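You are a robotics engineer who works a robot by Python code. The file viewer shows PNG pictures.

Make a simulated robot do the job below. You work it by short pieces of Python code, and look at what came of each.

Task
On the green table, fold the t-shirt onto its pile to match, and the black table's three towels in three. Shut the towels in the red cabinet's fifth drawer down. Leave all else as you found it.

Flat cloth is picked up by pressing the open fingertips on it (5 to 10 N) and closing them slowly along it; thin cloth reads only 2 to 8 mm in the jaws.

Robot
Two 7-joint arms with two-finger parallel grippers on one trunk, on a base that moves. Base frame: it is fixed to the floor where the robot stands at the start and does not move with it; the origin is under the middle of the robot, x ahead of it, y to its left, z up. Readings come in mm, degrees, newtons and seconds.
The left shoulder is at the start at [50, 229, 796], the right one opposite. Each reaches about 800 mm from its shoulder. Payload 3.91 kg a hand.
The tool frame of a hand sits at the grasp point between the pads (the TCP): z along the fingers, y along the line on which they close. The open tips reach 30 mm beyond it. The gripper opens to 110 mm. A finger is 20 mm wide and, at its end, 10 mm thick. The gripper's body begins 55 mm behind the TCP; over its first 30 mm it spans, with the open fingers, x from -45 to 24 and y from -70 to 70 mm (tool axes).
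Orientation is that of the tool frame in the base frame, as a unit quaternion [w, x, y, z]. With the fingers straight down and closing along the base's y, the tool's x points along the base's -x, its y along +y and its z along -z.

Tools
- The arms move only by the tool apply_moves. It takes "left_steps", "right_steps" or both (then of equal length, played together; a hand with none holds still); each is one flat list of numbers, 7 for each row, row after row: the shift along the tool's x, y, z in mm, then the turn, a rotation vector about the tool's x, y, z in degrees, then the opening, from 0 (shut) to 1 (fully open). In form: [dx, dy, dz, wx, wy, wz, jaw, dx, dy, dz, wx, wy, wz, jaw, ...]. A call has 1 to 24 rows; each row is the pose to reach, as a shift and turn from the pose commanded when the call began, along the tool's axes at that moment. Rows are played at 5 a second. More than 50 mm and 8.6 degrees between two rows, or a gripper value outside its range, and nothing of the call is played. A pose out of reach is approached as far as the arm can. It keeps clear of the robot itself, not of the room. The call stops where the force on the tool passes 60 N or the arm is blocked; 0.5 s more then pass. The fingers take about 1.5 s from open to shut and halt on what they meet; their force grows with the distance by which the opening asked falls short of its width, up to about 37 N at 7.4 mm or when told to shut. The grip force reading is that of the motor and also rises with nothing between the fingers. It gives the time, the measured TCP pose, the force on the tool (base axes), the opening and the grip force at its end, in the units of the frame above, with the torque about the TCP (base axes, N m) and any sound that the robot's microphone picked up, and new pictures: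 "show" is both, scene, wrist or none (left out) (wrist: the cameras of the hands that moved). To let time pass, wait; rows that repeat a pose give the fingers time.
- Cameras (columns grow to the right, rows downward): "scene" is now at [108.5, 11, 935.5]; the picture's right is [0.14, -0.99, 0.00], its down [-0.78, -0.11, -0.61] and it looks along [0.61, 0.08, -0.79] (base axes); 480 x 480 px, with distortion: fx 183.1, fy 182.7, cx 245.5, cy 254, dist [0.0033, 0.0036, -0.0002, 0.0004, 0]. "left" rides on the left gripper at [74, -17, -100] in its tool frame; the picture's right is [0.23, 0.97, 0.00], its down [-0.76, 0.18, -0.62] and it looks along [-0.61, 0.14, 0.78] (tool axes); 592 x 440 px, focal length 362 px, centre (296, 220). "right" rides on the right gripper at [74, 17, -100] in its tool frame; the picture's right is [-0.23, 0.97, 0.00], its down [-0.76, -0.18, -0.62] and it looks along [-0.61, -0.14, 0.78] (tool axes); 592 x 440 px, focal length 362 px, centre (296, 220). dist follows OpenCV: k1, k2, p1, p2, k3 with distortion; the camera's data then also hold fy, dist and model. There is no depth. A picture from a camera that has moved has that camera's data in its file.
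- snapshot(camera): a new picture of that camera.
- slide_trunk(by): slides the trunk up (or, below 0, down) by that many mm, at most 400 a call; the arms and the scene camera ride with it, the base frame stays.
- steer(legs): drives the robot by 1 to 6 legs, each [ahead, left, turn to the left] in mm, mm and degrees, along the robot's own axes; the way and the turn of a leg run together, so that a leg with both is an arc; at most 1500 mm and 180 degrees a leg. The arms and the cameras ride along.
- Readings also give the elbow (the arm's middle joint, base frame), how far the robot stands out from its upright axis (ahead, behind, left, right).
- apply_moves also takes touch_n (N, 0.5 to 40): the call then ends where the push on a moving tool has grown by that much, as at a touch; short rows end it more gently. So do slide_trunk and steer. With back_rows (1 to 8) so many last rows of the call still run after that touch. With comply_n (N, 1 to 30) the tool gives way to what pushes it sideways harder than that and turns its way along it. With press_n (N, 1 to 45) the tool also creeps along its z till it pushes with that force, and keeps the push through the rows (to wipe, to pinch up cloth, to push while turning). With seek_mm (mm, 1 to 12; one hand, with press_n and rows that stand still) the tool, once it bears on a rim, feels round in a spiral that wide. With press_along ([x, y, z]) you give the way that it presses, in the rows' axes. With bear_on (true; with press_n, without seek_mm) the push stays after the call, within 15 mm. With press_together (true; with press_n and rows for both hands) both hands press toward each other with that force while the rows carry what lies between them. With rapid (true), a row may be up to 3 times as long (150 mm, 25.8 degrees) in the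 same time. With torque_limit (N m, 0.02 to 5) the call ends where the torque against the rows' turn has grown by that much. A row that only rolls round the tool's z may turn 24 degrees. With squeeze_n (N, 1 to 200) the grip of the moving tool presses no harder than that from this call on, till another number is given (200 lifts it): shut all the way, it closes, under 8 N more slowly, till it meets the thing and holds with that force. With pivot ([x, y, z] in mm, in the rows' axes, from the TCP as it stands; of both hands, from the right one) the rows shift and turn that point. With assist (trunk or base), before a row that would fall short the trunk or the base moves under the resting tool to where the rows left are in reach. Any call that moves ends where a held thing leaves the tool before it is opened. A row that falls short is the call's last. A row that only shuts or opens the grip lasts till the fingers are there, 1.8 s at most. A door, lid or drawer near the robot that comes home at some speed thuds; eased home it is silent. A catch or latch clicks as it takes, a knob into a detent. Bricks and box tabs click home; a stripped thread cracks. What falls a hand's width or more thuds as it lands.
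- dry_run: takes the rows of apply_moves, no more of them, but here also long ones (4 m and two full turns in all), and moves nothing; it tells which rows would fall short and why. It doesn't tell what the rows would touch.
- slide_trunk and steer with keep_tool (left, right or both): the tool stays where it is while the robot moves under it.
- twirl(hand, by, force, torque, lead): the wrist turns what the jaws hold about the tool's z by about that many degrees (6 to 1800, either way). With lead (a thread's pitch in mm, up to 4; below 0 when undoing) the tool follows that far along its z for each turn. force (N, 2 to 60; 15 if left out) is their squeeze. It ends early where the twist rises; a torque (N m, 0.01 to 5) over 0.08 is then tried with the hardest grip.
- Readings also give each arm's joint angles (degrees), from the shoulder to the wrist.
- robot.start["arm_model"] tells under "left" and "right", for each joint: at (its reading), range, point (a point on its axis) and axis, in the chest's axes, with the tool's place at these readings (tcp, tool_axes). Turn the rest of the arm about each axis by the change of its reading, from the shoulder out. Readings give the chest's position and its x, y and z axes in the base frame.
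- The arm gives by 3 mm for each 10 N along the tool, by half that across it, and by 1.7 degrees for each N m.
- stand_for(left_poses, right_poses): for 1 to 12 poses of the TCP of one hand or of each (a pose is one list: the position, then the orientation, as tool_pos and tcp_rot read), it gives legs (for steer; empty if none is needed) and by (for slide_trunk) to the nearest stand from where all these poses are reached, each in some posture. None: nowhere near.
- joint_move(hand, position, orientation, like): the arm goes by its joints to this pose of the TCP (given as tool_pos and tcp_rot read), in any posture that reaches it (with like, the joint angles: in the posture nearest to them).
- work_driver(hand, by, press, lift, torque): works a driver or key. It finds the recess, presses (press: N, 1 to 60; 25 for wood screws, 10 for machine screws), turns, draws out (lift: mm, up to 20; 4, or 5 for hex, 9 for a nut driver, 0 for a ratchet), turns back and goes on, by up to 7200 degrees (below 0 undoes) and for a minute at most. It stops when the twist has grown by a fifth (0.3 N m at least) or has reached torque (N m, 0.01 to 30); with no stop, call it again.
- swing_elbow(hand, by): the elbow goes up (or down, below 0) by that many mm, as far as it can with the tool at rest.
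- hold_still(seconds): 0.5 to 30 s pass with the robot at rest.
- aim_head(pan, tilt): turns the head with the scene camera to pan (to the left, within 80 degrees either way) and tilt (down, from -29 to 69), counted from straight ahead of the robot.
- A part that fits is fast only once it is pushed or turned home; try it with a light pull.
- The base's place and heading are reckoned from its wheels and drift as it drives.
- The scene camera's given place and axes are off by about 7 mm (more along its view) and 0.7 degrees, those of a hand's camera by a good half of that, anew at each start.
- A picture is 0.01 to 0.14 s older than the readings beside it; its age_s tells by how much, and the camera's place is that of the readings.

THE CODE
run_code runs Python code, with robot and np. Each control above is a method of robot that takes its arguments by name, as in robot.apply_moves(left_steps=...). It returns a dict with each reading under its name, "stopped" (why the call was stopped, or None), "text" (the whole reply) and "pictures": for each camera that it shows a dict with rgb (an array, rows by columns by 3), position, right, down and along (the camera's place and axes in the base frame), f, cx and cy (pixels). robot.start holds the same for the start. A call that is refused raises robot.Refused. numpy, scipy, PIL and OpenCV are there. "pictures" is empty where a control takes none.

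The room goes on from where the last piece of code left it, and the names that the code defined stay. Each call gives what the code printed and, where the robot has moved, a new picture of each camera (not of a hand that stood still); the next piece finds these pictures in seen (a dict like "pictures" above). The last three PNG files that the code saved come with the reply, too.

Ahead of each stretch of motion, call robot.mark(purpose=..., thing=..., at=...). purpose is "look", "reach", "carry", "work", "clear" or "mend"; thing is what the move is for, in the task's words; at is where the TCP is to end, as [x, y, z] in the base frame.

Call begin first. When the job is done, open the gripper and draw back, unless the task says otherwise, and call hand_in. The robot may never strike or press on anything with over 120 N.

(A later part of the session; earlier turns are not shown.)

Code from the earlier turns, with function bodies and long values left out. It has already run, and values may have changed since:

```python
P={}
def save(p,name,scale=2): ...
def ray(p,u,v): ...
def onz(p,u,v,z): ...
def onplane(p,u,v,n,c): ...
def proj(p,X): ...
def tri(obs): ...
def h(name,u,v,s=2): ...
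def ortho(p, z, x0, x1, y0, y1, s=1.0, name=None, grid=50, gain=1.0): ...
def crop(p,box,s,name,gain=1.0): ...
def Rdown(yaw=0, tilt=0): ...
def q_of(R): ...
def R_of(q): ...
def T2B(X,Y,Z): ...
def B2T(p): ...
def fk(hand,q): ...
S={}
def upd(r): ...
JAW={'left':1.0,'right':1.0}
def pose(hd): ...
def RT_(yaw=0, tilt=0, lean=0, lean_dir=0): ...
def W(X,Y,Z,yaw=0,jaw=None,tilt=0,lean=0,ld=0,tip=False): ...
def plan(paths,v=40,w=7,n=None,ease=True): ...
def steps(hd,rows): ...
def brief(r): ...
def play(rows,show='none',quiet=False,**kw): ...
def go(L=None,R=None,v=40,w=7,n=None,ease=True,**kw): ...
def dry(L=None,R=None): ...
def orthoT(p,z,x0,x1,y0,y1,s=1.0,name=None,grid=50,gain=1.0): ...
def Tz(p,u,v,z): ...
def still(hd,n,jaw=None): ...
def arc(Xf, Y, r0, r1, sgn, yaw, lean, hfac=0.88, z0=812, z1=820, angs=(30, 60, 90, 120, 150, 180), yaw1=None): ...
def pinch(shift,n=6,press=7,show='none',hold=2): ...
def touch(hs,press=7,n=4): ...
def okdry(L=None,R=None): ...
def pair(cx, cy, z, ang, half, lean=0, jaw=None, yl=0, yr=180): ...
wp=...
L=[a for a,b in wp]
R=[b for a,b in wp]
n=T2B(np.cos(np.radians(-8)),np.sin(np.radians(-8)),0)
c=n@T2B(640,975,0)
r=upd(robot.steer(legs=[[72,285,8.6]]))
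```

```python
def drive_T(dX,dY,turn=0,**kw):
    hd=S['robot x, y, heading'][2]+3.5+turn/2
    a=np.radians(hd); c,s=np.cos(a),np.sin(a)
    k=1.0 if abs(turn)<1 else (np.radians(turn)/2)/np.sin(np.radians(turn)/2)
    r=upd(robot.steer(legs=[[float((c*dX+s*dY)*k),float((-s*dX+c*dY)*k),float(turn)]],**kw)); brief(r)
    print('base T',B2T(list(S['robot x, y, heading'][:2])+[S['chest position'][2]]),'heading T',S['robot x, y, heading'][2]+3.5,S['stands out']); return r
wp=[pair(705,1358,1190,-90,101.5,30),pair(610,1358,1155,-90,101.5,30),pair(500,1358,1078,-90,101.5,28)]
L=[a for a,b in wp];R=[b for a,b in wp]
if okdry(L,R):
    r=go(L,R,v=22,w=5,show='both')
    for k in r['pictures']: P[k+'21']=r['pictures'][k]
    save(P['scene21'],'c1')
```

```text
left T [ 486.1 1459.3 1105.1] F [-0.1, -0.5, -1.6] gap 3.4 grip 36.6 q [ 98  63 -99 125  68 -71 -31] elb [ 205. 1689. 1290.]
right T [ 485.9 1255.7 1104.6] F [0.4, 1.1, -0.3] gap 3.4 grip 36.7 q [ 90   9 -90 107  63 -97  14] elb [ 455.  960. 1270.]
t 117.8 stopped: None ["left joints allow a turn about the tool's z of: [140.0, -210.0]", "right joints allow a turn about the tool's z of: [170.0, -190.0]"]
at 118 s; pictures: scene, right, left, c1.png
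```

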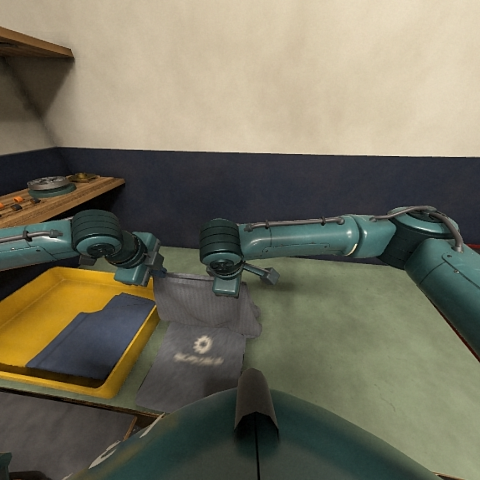

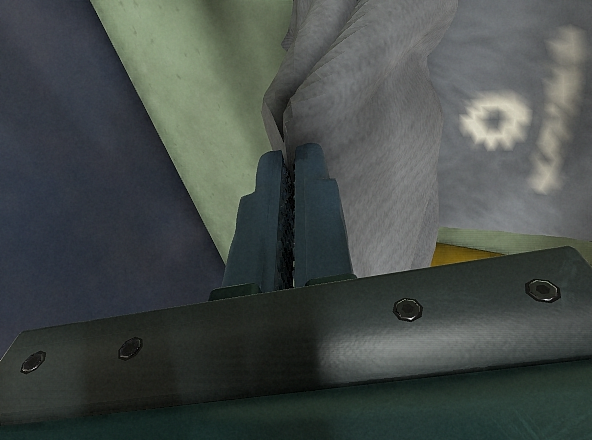

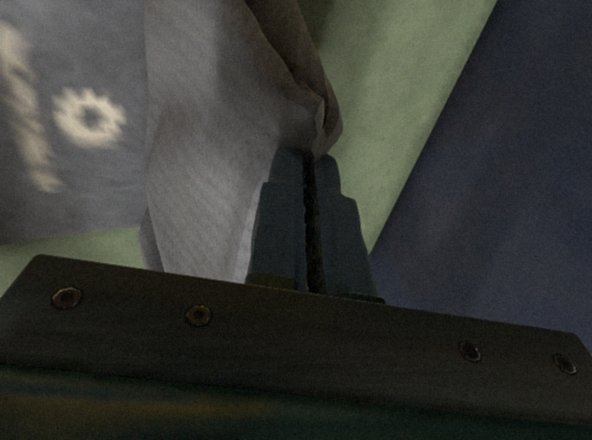

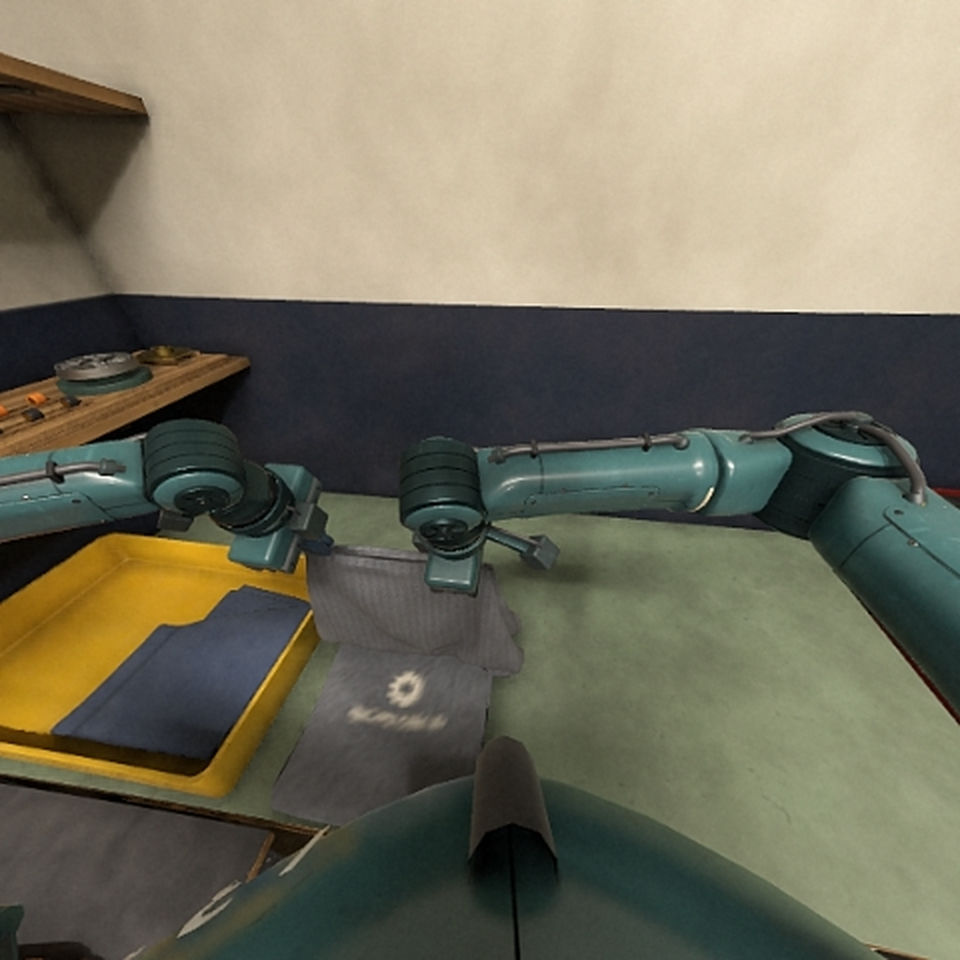

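```python
r=drive_T(-90,0)
wp=[pair(345,1358,975,-90,101.5,28),pair(305,1358,895,-90,101.5,28)]
L=[a for a,b in wp];R=[b for a,b in wp]
if okdry(L,R):
    r=go(L,R,v=22,w=5,show='both')
    for k in r['pictures']: P[k+'22']=r['pictures'][k]
    crop(P['scene22'],(100,230,300,420),5,'c1',1.3)
    orthoT(P['scene22'],865,200,850,1050,1750,1.4,'o1',50,1.3)
```

```text
left T [ 396.5 1459.9 1105.2] F [-0.1, -0.2, -1.4] gap 3.4 grip 36.6 q [ 98  63 -99 125  68 -71 -31] elb [ 115. 1689. 1290.]
right T [ 395.8 1256.3 1104.9] F [0.3, 1.1, -0.7] gap 3.4 grip 36.5 q [ 90   9 -90 107  63 -97  14] elb [ 366.  961. 1270.]
t 119.8 stopped: None []
base T [ -26.2 1166.6 1269.9] heading T 7.5 [480.0, 300.0, 560.0, 310.0]
left T [ 290.5 1459.2  921.6] F [-0.2, -0.4, -1.0] gap 3.4 grip 37.1 q [  71   68 -114  133   24  -58   -9] elb [  77. 1699. 1221.]
right T [ 290.7 1256.7  921.1] F [0.4, 1.0, 0.2] gap 3.4 grip 36.9 q [  71    1 -111  110   40  -93   34] elb [ 341. 1001. 1160.]
t 123.0 stopped: None ["left joints allow a turn about the tool's z of: [180.0, -200.0]", "right joints allow a turn about the tool's z of: [190.0, -230.0]"]
at 123 s; pictures: scene, right, left, c1.png, o1.png
```

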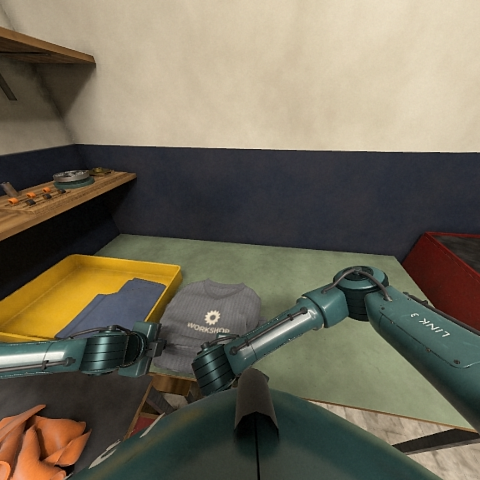

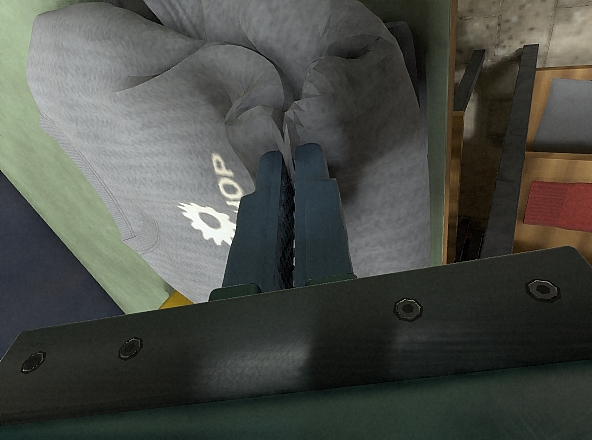

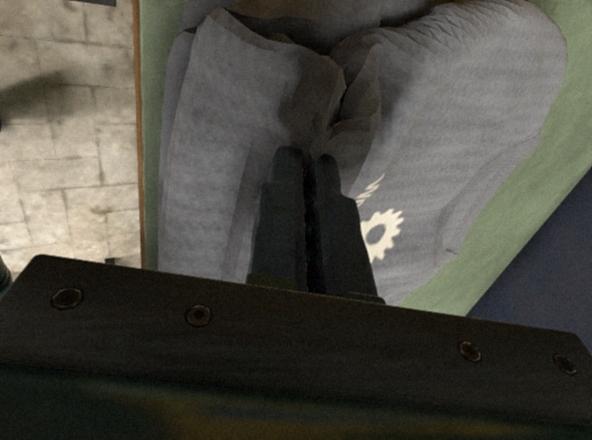

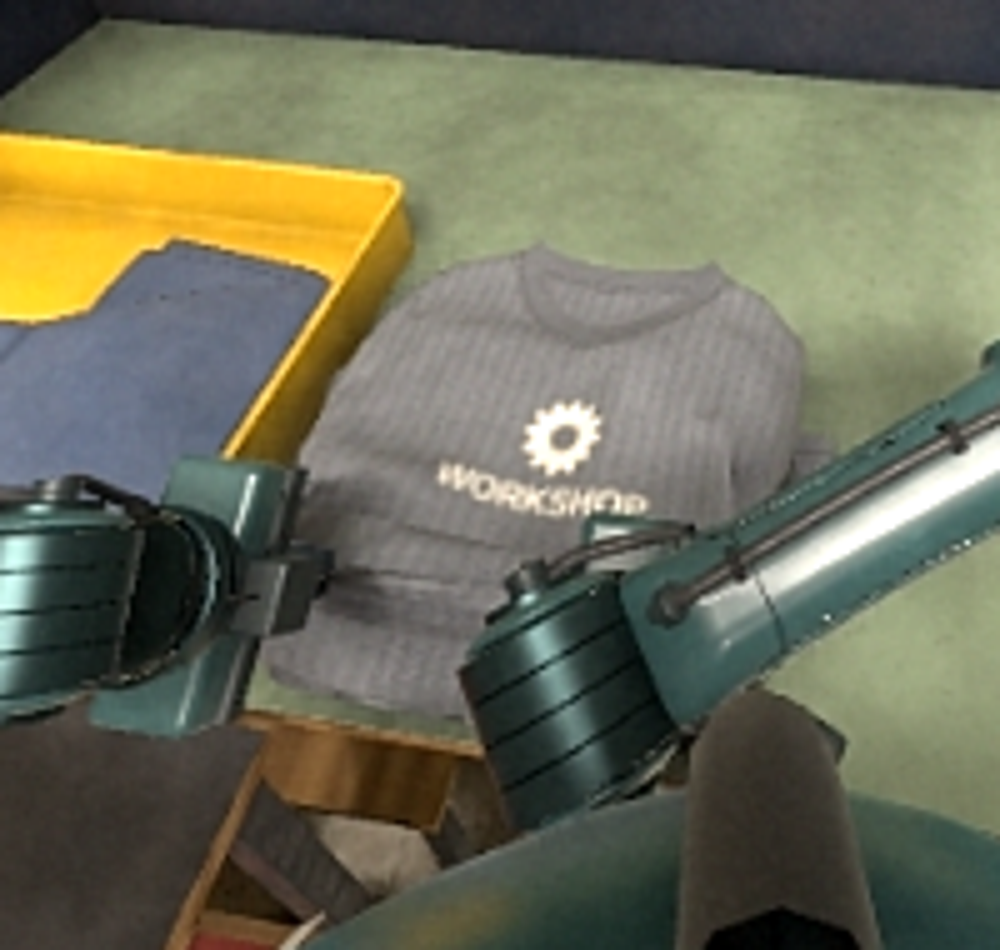

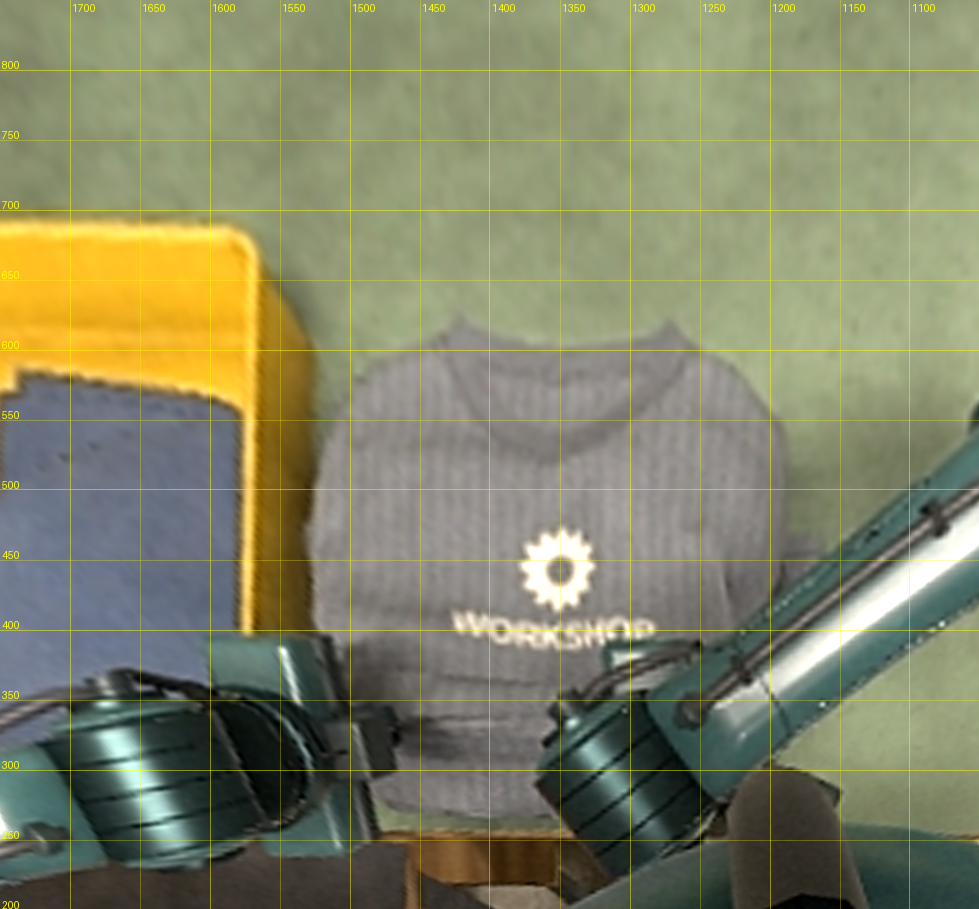

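```python
robot.mark(purpose='mend',thing='t-shirt back to the table to redo its opened side folds',at=list(T2B(555,1100,855)))
wp=[pair(370,1358,1030,-90,101.5,25),pair(440,1345,1180,-88,101.5,18),pair(400,1270,1238,-84,101.5,12),pair(355,1217,1238,-82.5,101.5,10)]
L=[a for a,b in wp];R=[b for a,b in wp]
if okdry(L,R):
    r=go(L,R,v=30,w=5)
    r=drive_T(-165,-165,-7.5)
    P['scene23']=r['pictures']['scene']; save(P['scene23'],'c1')
```

```text
left T [ 337.6 1317.1 1267.4] F [-0.2, -0.2, -1.2] gap 3.0 grip 37.1 q [119  34 -86 112 110 -97 -10] elb [ 205. 1590. 1400.]
right T [ 365.  1117.1 1267.3] F [0.2, 0.5, -0.5] gap 3.4 grip 37.6 q [ 114   35  -81  113  108 -101   -9] elb [ 316.  823. 1381.]
t 127.5 stopped: None ["left joints allow a turn about the tool's z of: [160.0, -220.0]", "right joints allow a turn about the tool's z of: [220.0, -160.0]"]
left T [ 189.7 1104.9 1267.6] F [-0.3, -0.3, -1.1] gap 3.0 grip 36.7 q [119  34 -86 112 110 -97 -10] elb [  94. 1394. 1400.]
right T [ 191.1  903.4 1267.3] F [0.4, 0.5, -0.6] gap 3.4 grip 36.6 q [ 114   35  -81  113  108 -101   -9] elb [ 104.  618. 1381.]
t 130.0 stopped: None []
base T [-188.6 1008.1 1270. ] heading T 0.0 [430.0, 300.0, 440.0, 450.0]
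at 130 s; pictures: scene, right, left, c1.png
```

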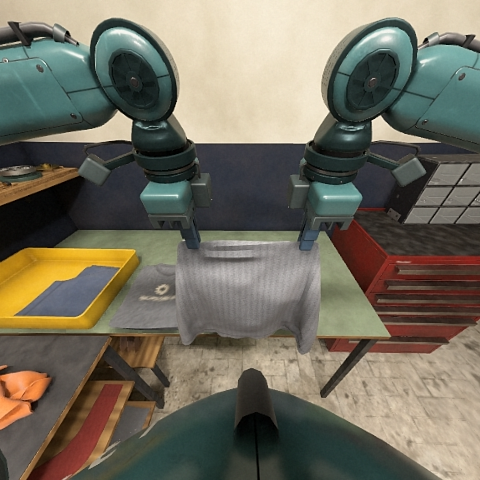

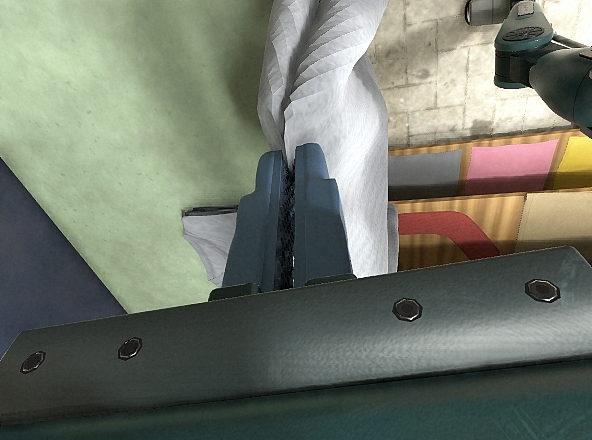

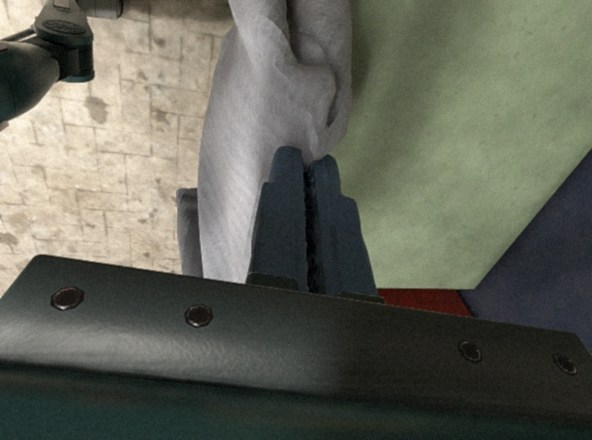

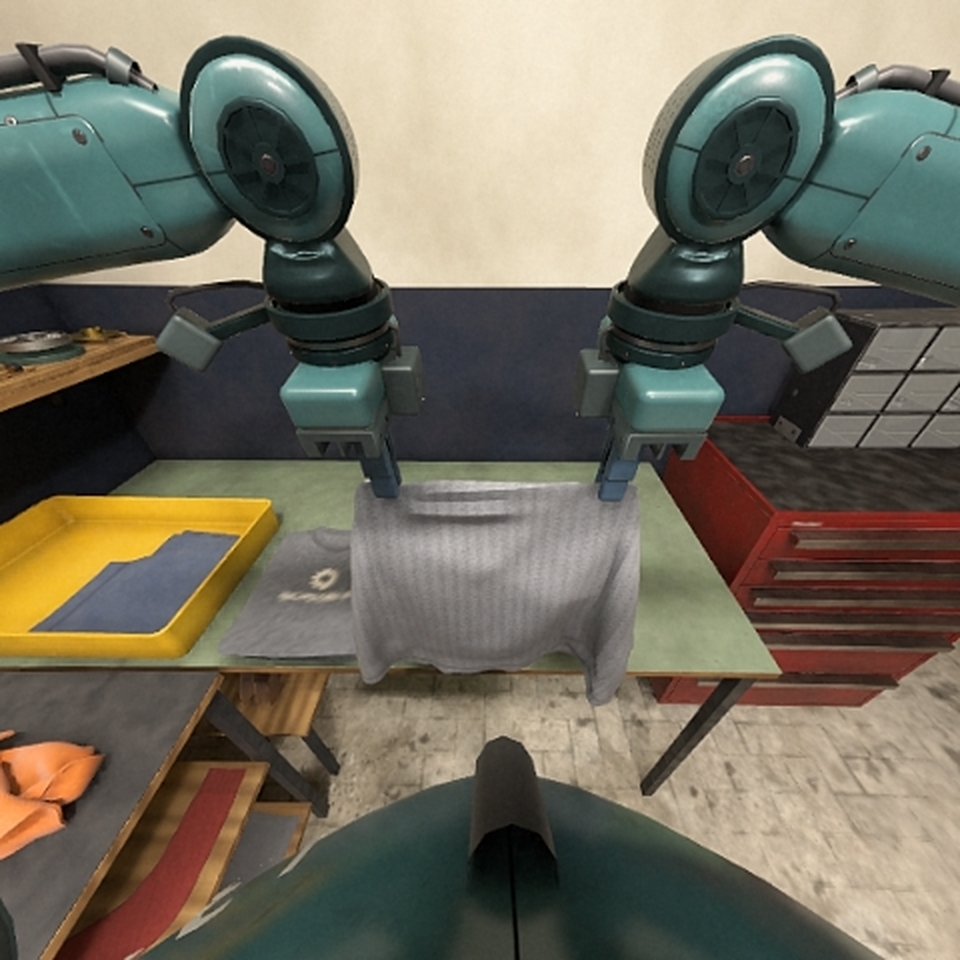

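```python
r=upd(robot.slide_trunk(by=-185)); brief(r)
r=drive_T(225,0)
wp=[pair(490,1004,965,-90,101.5,0),pair(548,1004,838,-90,101.5,-15)]
L=[a for a,b in wp];R=[b for a,b in wp]
if okdry(L,R):
    r=go(L,R,v=24,w=5,show='both')
    for k in r['pictures']: P[k+'24']=r['pictures'][k]
    save(P['scene24'],'c1')
```

```text
left T [ 189.8 1104.6 1083.3] F [-0.3, -0.3, -1.1] gap 3.0 grip 37.6 q [119  34 -86 112 110 -97 -10] elb [  94. 1393. 1216.]
right T [ 191.2  903.5 1083.4] F [0.3, 0.6, -0.4] gap 3.4 grip 37.6 q [ 114   35  -81  112  108 -101   -9] elb [ 104.  618. 1197.]
t 135.7 stopped: None []
left T [ 413.6 1105.  1082.3] F [0.0, 0.0, -1.0] gap 3.0 grip 37.4 q [119  34 -86 112 110 -97 -10] elb [ 317. 1394. 1215.]
right T [ 414.5  904.  1081.9] F [0.5, 0.7, -0.7] gap 3.4 grip 37.1 q [ 114   35  -81  113  108 -101   -9] elb [ 327.  619. 1196.]
t 137.8 stopped: None []
base T [  37.2 1005.3 1085.1] heading T 0.0 [430.0, 300.0, 440.0, 450.0]
left T [ 556.3 1105.4  866.8] F [-0.2, -0.4, -0.1] gap 3.0 grip 36.9 q [ 91  17 -99  64 106 -93 -44] elb [ 387. 1308. 1086.]
right T [555.6 902.1 867.2] F [0.4, 0.4, 0.4] gap 3.4 grip 37.3 q [ 89  19 -94  66 102 -95 -43] elb [ 385.  697. 1075.]
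t 141.9 stopped: None ["left joints allow a turn about the tool's z of: [130.0, -220.0]", "right joints allow a turn about the tool's z of: [220.0, -130.0]"]
at 142 s; pictures: scene, right, left, c1.png
```

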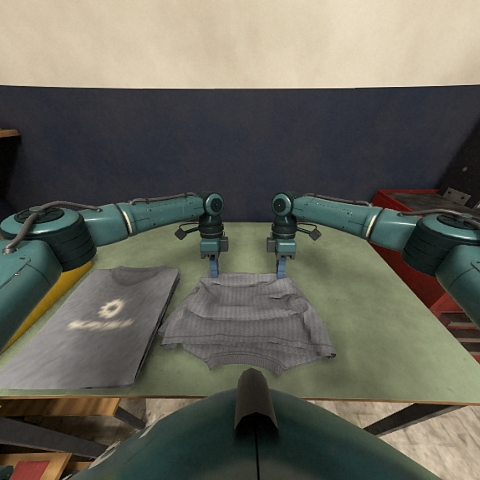

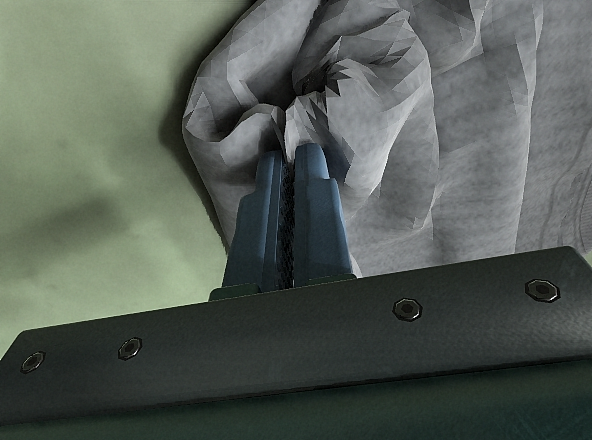

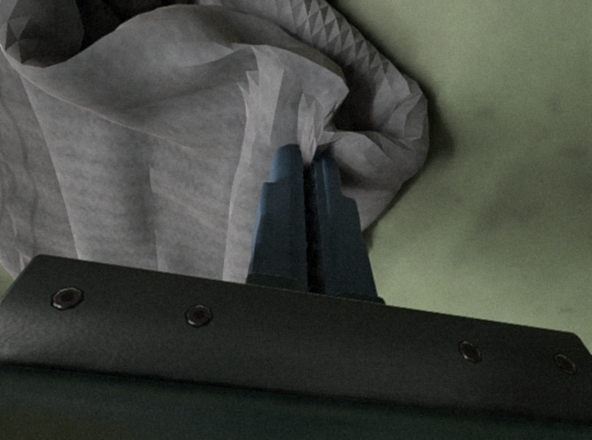

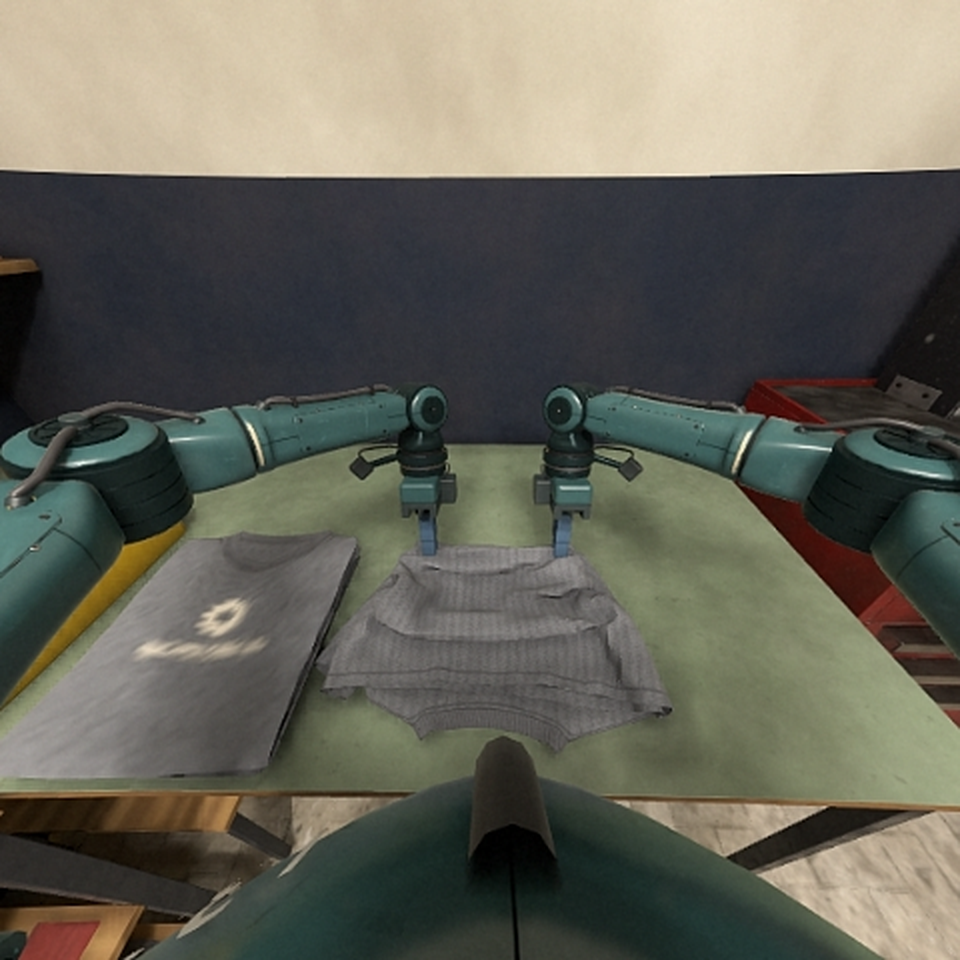

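```python
wp=[pair(590,1004,842,-90,101.5,-8),pair(630,1004,830,-90,101.5,0)]
L=[a for a,b in wp];R=[b for a,b in wp]
if okdry(L,R):
    r=go(L,R,v=20,w=5,show='both')
    for k in r['pictures']: P[k+'25']=r['pictures'][k]
    orthoT(P['scene25'],815,200,750,700,1350,1.6,'o1',50,1.3)
```

```text
left T [ 628.5 1105.4  860.2] F [-0.5, -0.2, -0.1] gap 3.0 grip 36.9 q [  91   13 -100   55   96  -83  -49] elb [ 391. 1286. 1086.]
right T [630.3 902.9 859.1] F [-0.2, 0.4, -0.1] gap 3.4 grip 36.8 q [ 88  14 -95  54  92 -85 -50] elb [ 392.  724. 1075.]
t 144.2 stopped: None ["left joints allow a turn about the tool's z of: [120.0, -220.0]", "right joints allow a turn about the tool's z of: [220.0, -120.0]"]
at 144 s; pictures: scene, right, left, o1.png
```

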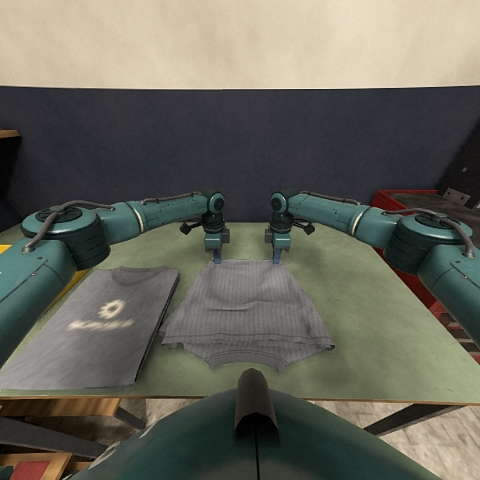

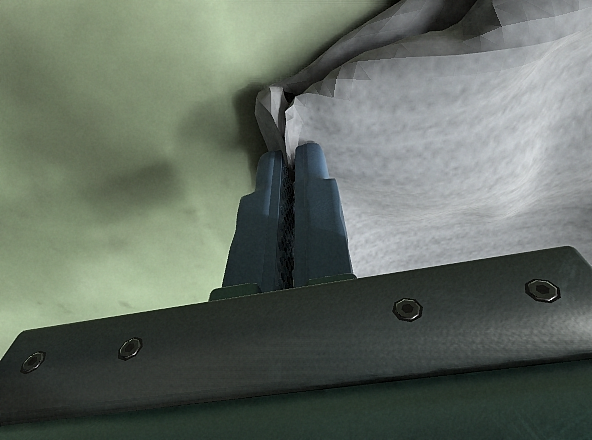

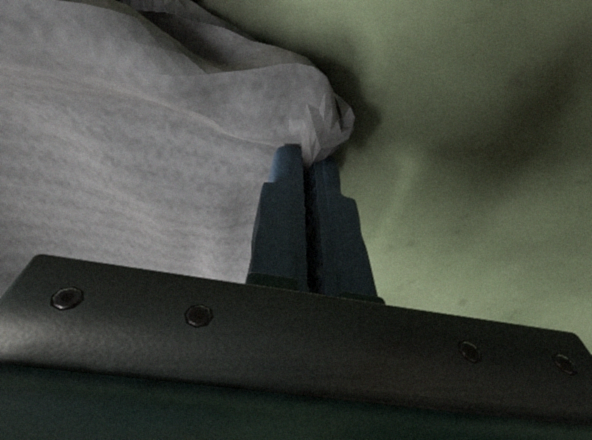

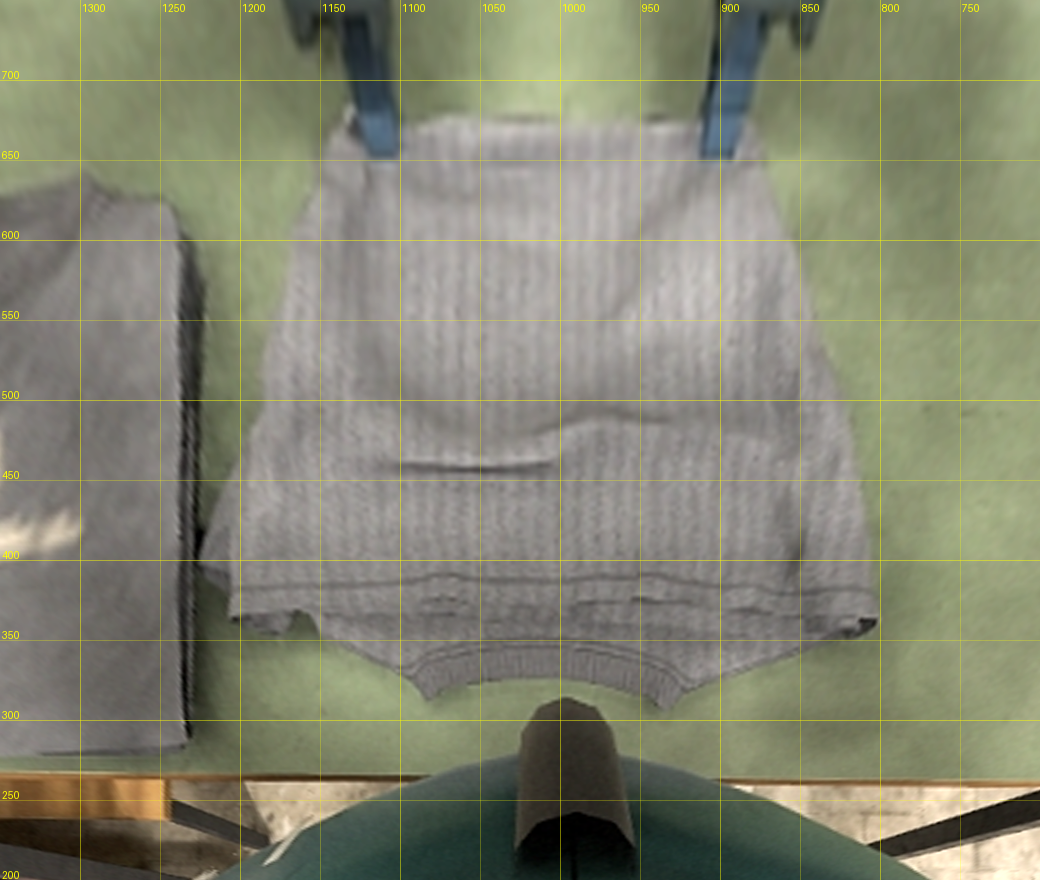

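```python
robot.mark(purpose='mend',thing='open the t-shirt at the hem to redo its side folds',at=list(T2B(380,1175,838)))
wp=[pair(632,1004,830,-90,101.5,0,0.3),pair(660,1004,845,-90,101.5,0,0.37)]
r=go([a for a,b in wp],[b for a,b in wp],v=20)
r=upd(robot.slide_trunk(by=60))
L=[W(520,1140,935,-90),W(385,1175,895,-90)];R=[W(520,868,935,90),W(385,833,895,90)]
if okdry(L,R):
    r=go(L,R,show='both')
    for k in r['pictures']: P[k+'26']=r['pictures'][k]
    orthoT(P['scene26'],815,200,750,700,1350,1.6,'o1',50,1.3)
    orthoT(P['left26'],808,230,560,980,1300,2.2,'o2',50,1.4)
    orthoT(P['right26'],808,230,560,720,1040,2.2,'o3',50,1.2)
```

```text
left T [ 659.8 1105.   874.9] F [0.0, 0.2, -0.2] gap 39.9 grip 0.1 q [ 91   5 -98  38  97 -86 -58] elb [ 395. 1246. 1085.]
right T [659.6 901.9 875.1] F [0.3, 0.0, 0.2] gap 39.5 grip 0.0 q [ 89   8 -93  41  92 -87 -57] elb [ 396.  757. 1079.]
t 145.8 stopped: None ["left joints allow a turn about the tool's z of: [110.0, -230.0]", "right joints allow a turn about the tool's z of: [230.0, -110.0]"]
left T [ 384.  1175.   896.1] F [0.0, 0.1, 0.1] gap 39.9 grip 0.1 q [  94   49 -107  126   84  -77  -12] elb [ 304. 1457. 1154.]
right T [384.1 832.5 897.2] F [0.4, 0.0, 0.0] gap 39.5 grip 0.2 q [  88   52 -100  127   82  -82  -14] elb [ 294.  549. 1133.]
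t 149.5 stopped: None ["left joints allow a turn about the tool's z of: [160.0, -180.0]", "right joints allow a turn about the tool's z of: [180.0, -160.0]"]
at 150 s; pictures: scene, right, left, o1.png, o2.png, o3.png
```

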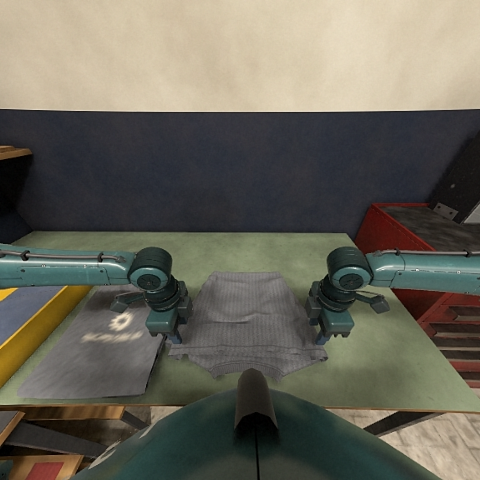

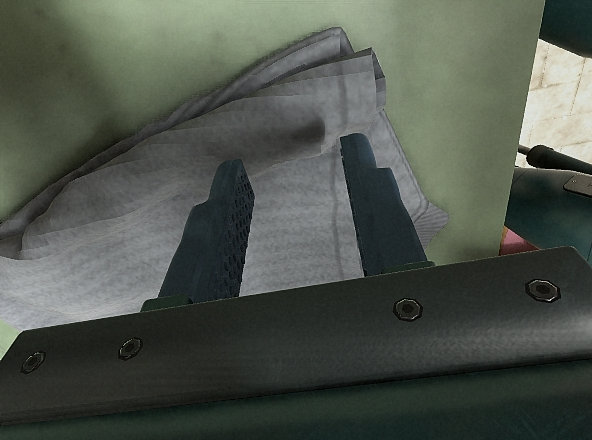

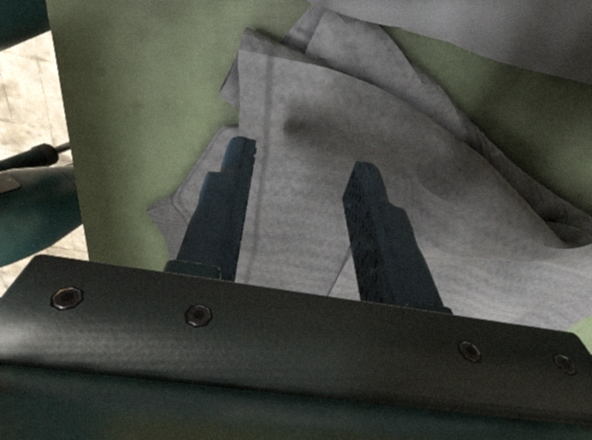

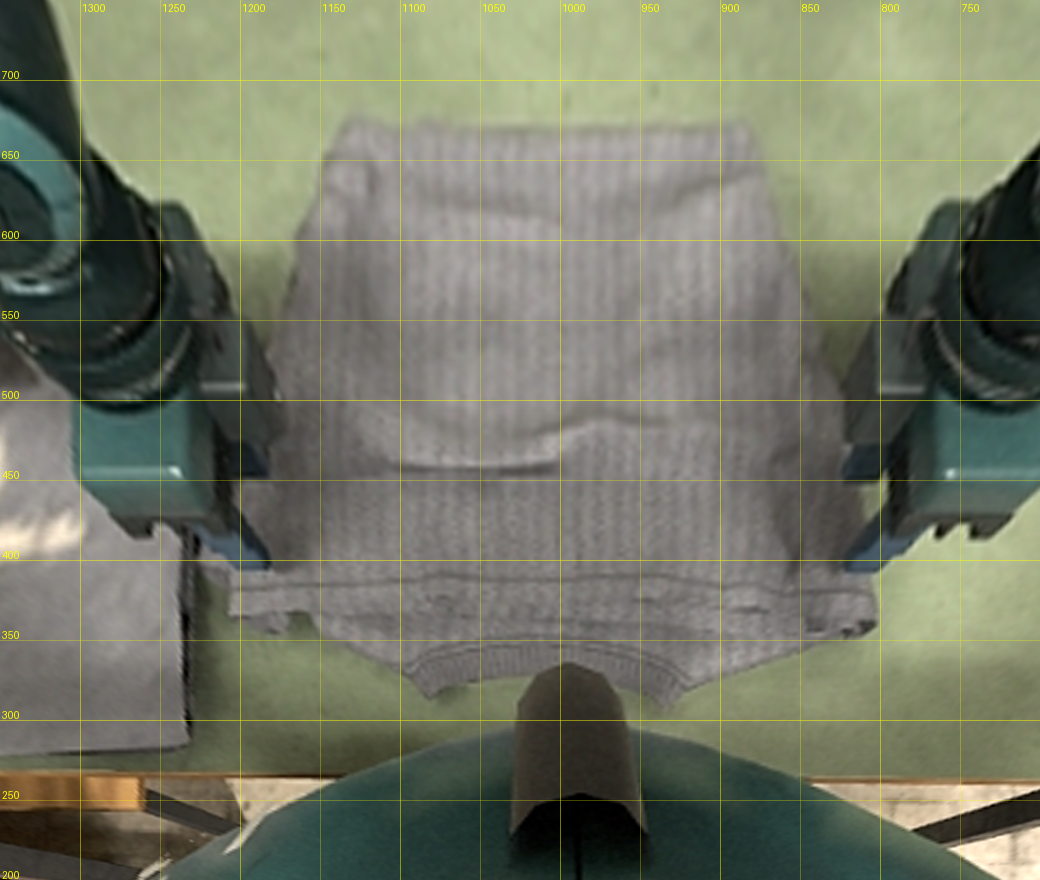

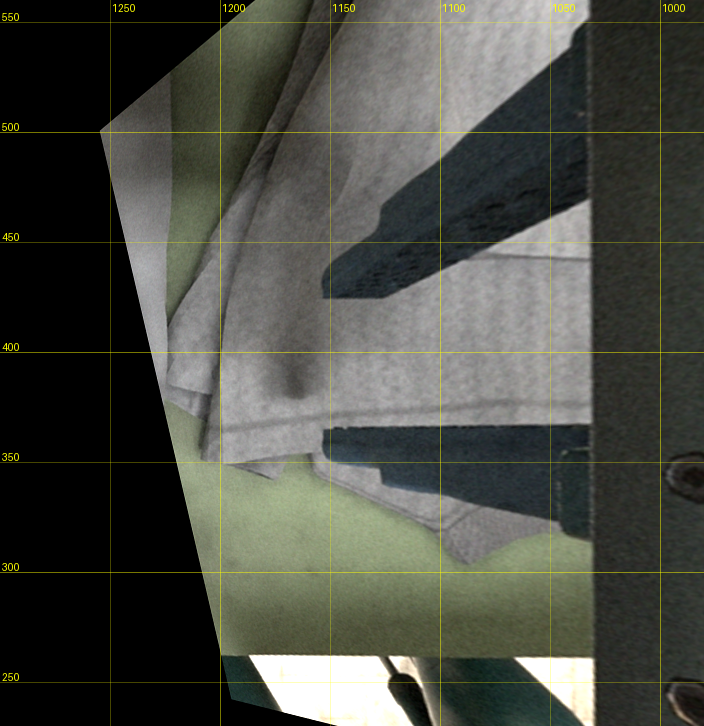

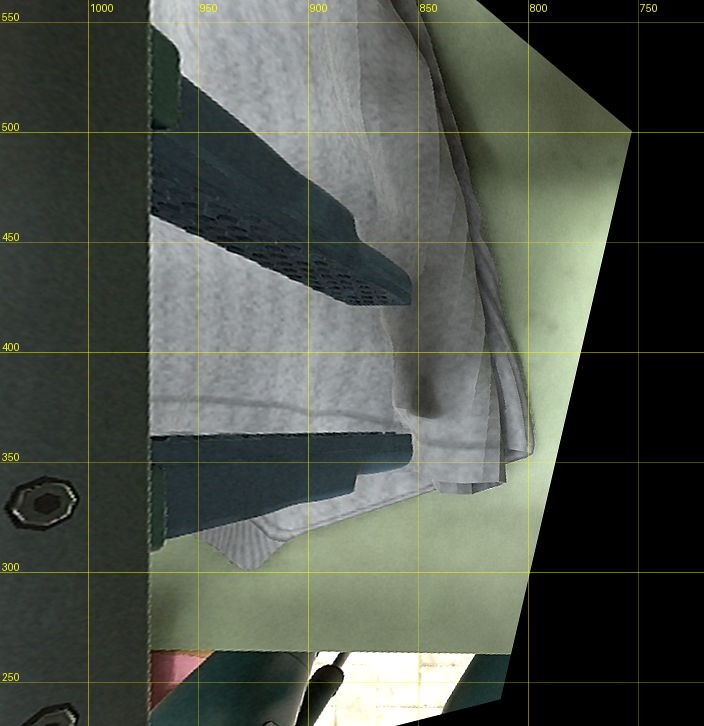

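```python
L=[W(375,1177,842,-90)];R=[W(366,838,842,90)]
r=go(L,R,v=30)
r=touch(['left','right'],press=5)
def slide(d,n=8,press=5,show='none'):
    rows={}
    for hd,s in d.items():
        p,R=pose(hd); dd=T2B(s[0],s[1],0)
        u=np.arange(1,n+1)/n; u=u*u*(3-2*u)
        rows[hd]=[(p+dd*x,R,JAW[hd]) for x in u]
    return play(rows,press_n=press,show=show)
r=slide({'left':(-75,-55),'right':(-75,-55)},show='both')
for k in r['pictures']: P[k+'27']=r['pictures'][k]
orthoT(P['scene27'],815,200,750,650,1300,1.6,'o1',50,1.3)
```

```text
left T [ 375.3 1177.2  841.7] F [0.2, -0.2, 0.3] gap 39.9 grip 0.1 q [  87   48 -111  125   75  -73  -10] elb [ 306. 1453. 1127.]
right T [366.3 837.9 842. ] F [0.5, -0.1, 1.3] gap 39.5 grip 0.2 q [  82   49 -105  127   72  -77  -10] elb [ 300.  556. 1109.]
t 150.8 stopped: None ["left joints allow a turn about the tool's z of: [160.0, -190.0]", "right joints allow a turn about the tool's z of: [190.0, -160.0]"]
left T [ 375.5 1176.8  837.9] F [0.1, -0.4, 3.2] gap 39.9 grip 0.0 q [  87   47 -111  124   74  -72  -10] elb [ 307. 1452. 1125.]
right T [366.4 837.4 838.1] F [0.3, 0.2, 1.2] gap 39.1 grip 0.1 q [  81   49 -106  126   72  -76  -10] elb [ 300.  556. 1107.]
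t 151.8 stopped: None ["left joints allow a turn about the tool's z of: [160.0, -190.0]", "right joints allow a turn about the tool's z of: [190.0, -170.0]"]
left T [ 301.  1122.5  837.8] F [1.8, 1.4, 5.0] gap 39.9 grip 0.5 q [  82   37 -111  135   67  -77   12] elb [ 339. 1410. 1103.]
right T [291.2 784.  835.9] F [2.0, 1.3, 5.3] gap 39.5 grip 0.8 q [  78   66 -110  142   62  -76  -10] elb [ 225.  503. 1109.]
t 153.9 stopped: None ["left joints allow a turn about the tool's z of: [200.0, -170.0]", "right joints allow a turn about the tool's z of: [180.0, -170.0]"]
at 154 s; pictures: scene, right, left, o1.png
```

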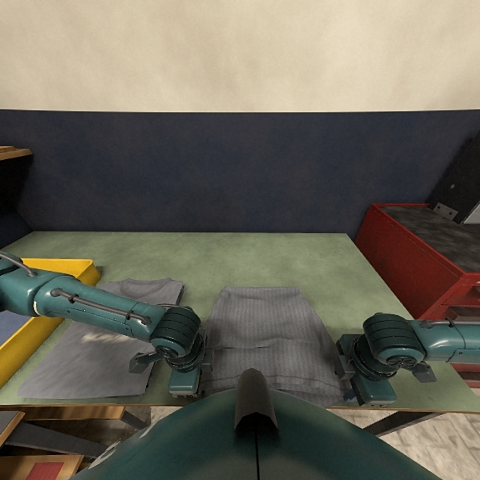

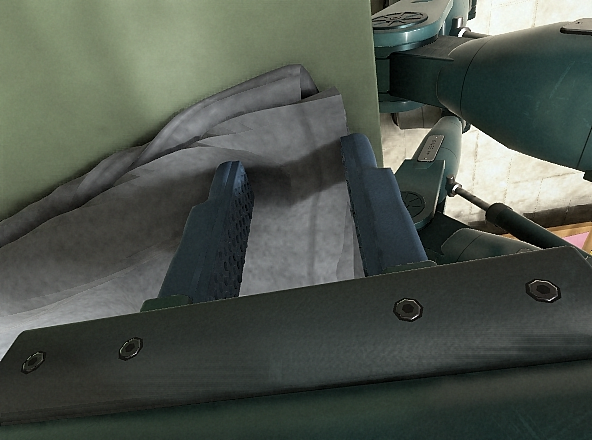

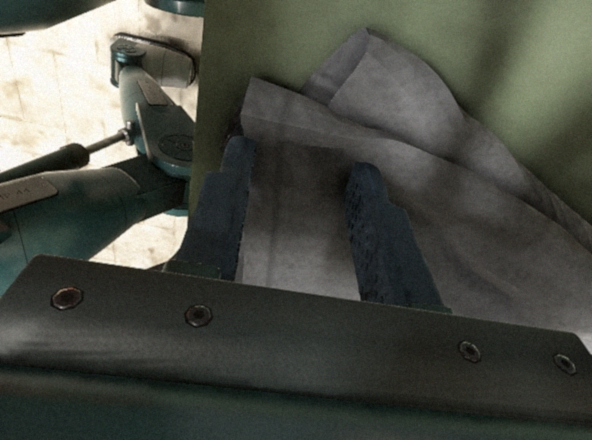

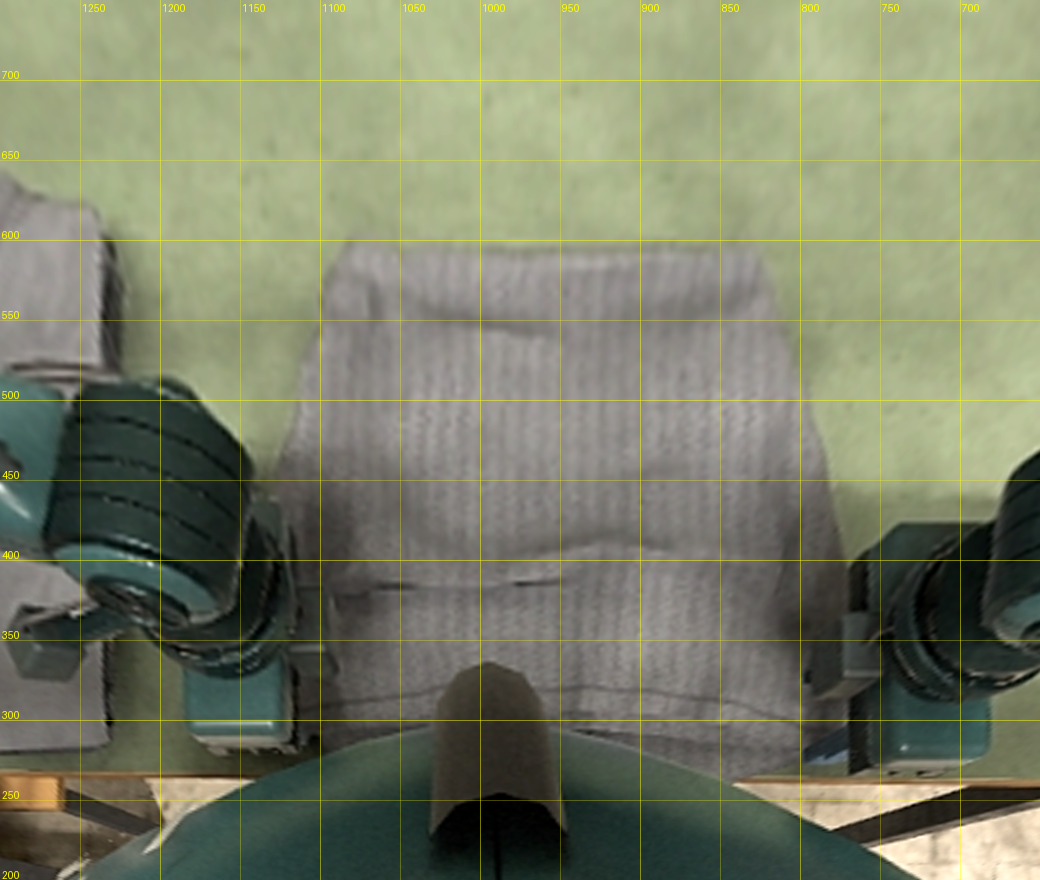

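```python
r=pinch({'left':(14,0),'right':(14,0)},press=5)
L=[W(325,1122,850,-90,tip=True),W(420,1122,965,-90,tip=True),W(520,1122,1020,-90,tip=True)]
R=[W(316,784,850,90,tip=True),W(415,784,965,90,tip=True),W(518,784,1020,90,tip=True)]
if okdry(L,R):
    r=go(L,R,v=30,show='both')
    for k in r['pictures']: P[k+'28']=r['pictures'][k]
    save(P['scene28'],'c1')
```

```text
left T [ 313.8 1121.9  838.6] F [-1.7, -0.2, 4.0] gap 4.6 grip 9.5 q [  82   38 -110  132   69  -76    8] elb [ 337. 1412. 1105.]
right T [303.6 783.4 835.9] F [-1.5, 0.0, 5.7] gap 3.8 grip 37.0 q [  79   65 -109  139   64  -75  -12] elb [ 229.  505. 1110.]
t 156.0 stopped: None ["left joints allow a turn about the tool's z of: [190.0, -170.0]", "right joints allow a turn about the tool's z of: [190.0, -170.0]"]
left T [ 519.4 1120.9 1049.7] F [0.0, 0.2, -0.3] gap 4.2 grip 8.9 q [103  29 -91  90 101 -95 -29] elb [ 357. 1372. 1209.]
right T [ 519.9  783.5 1049.3] F [0.4, 0.1, 0.1] gap 3.8 grip 37.0 q [102  46 -89  94  99 -98 -41] elb [ 313.  571. 1192.]
t 159.1 stopped: None ["left joints allow a turn about the tool's z of: [140.0, -220.0]", "right joints allow a turn about the tool's z of: [210.0, -130.0]"]
at 159 s; pictures: scene, right, left, c1.png
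```

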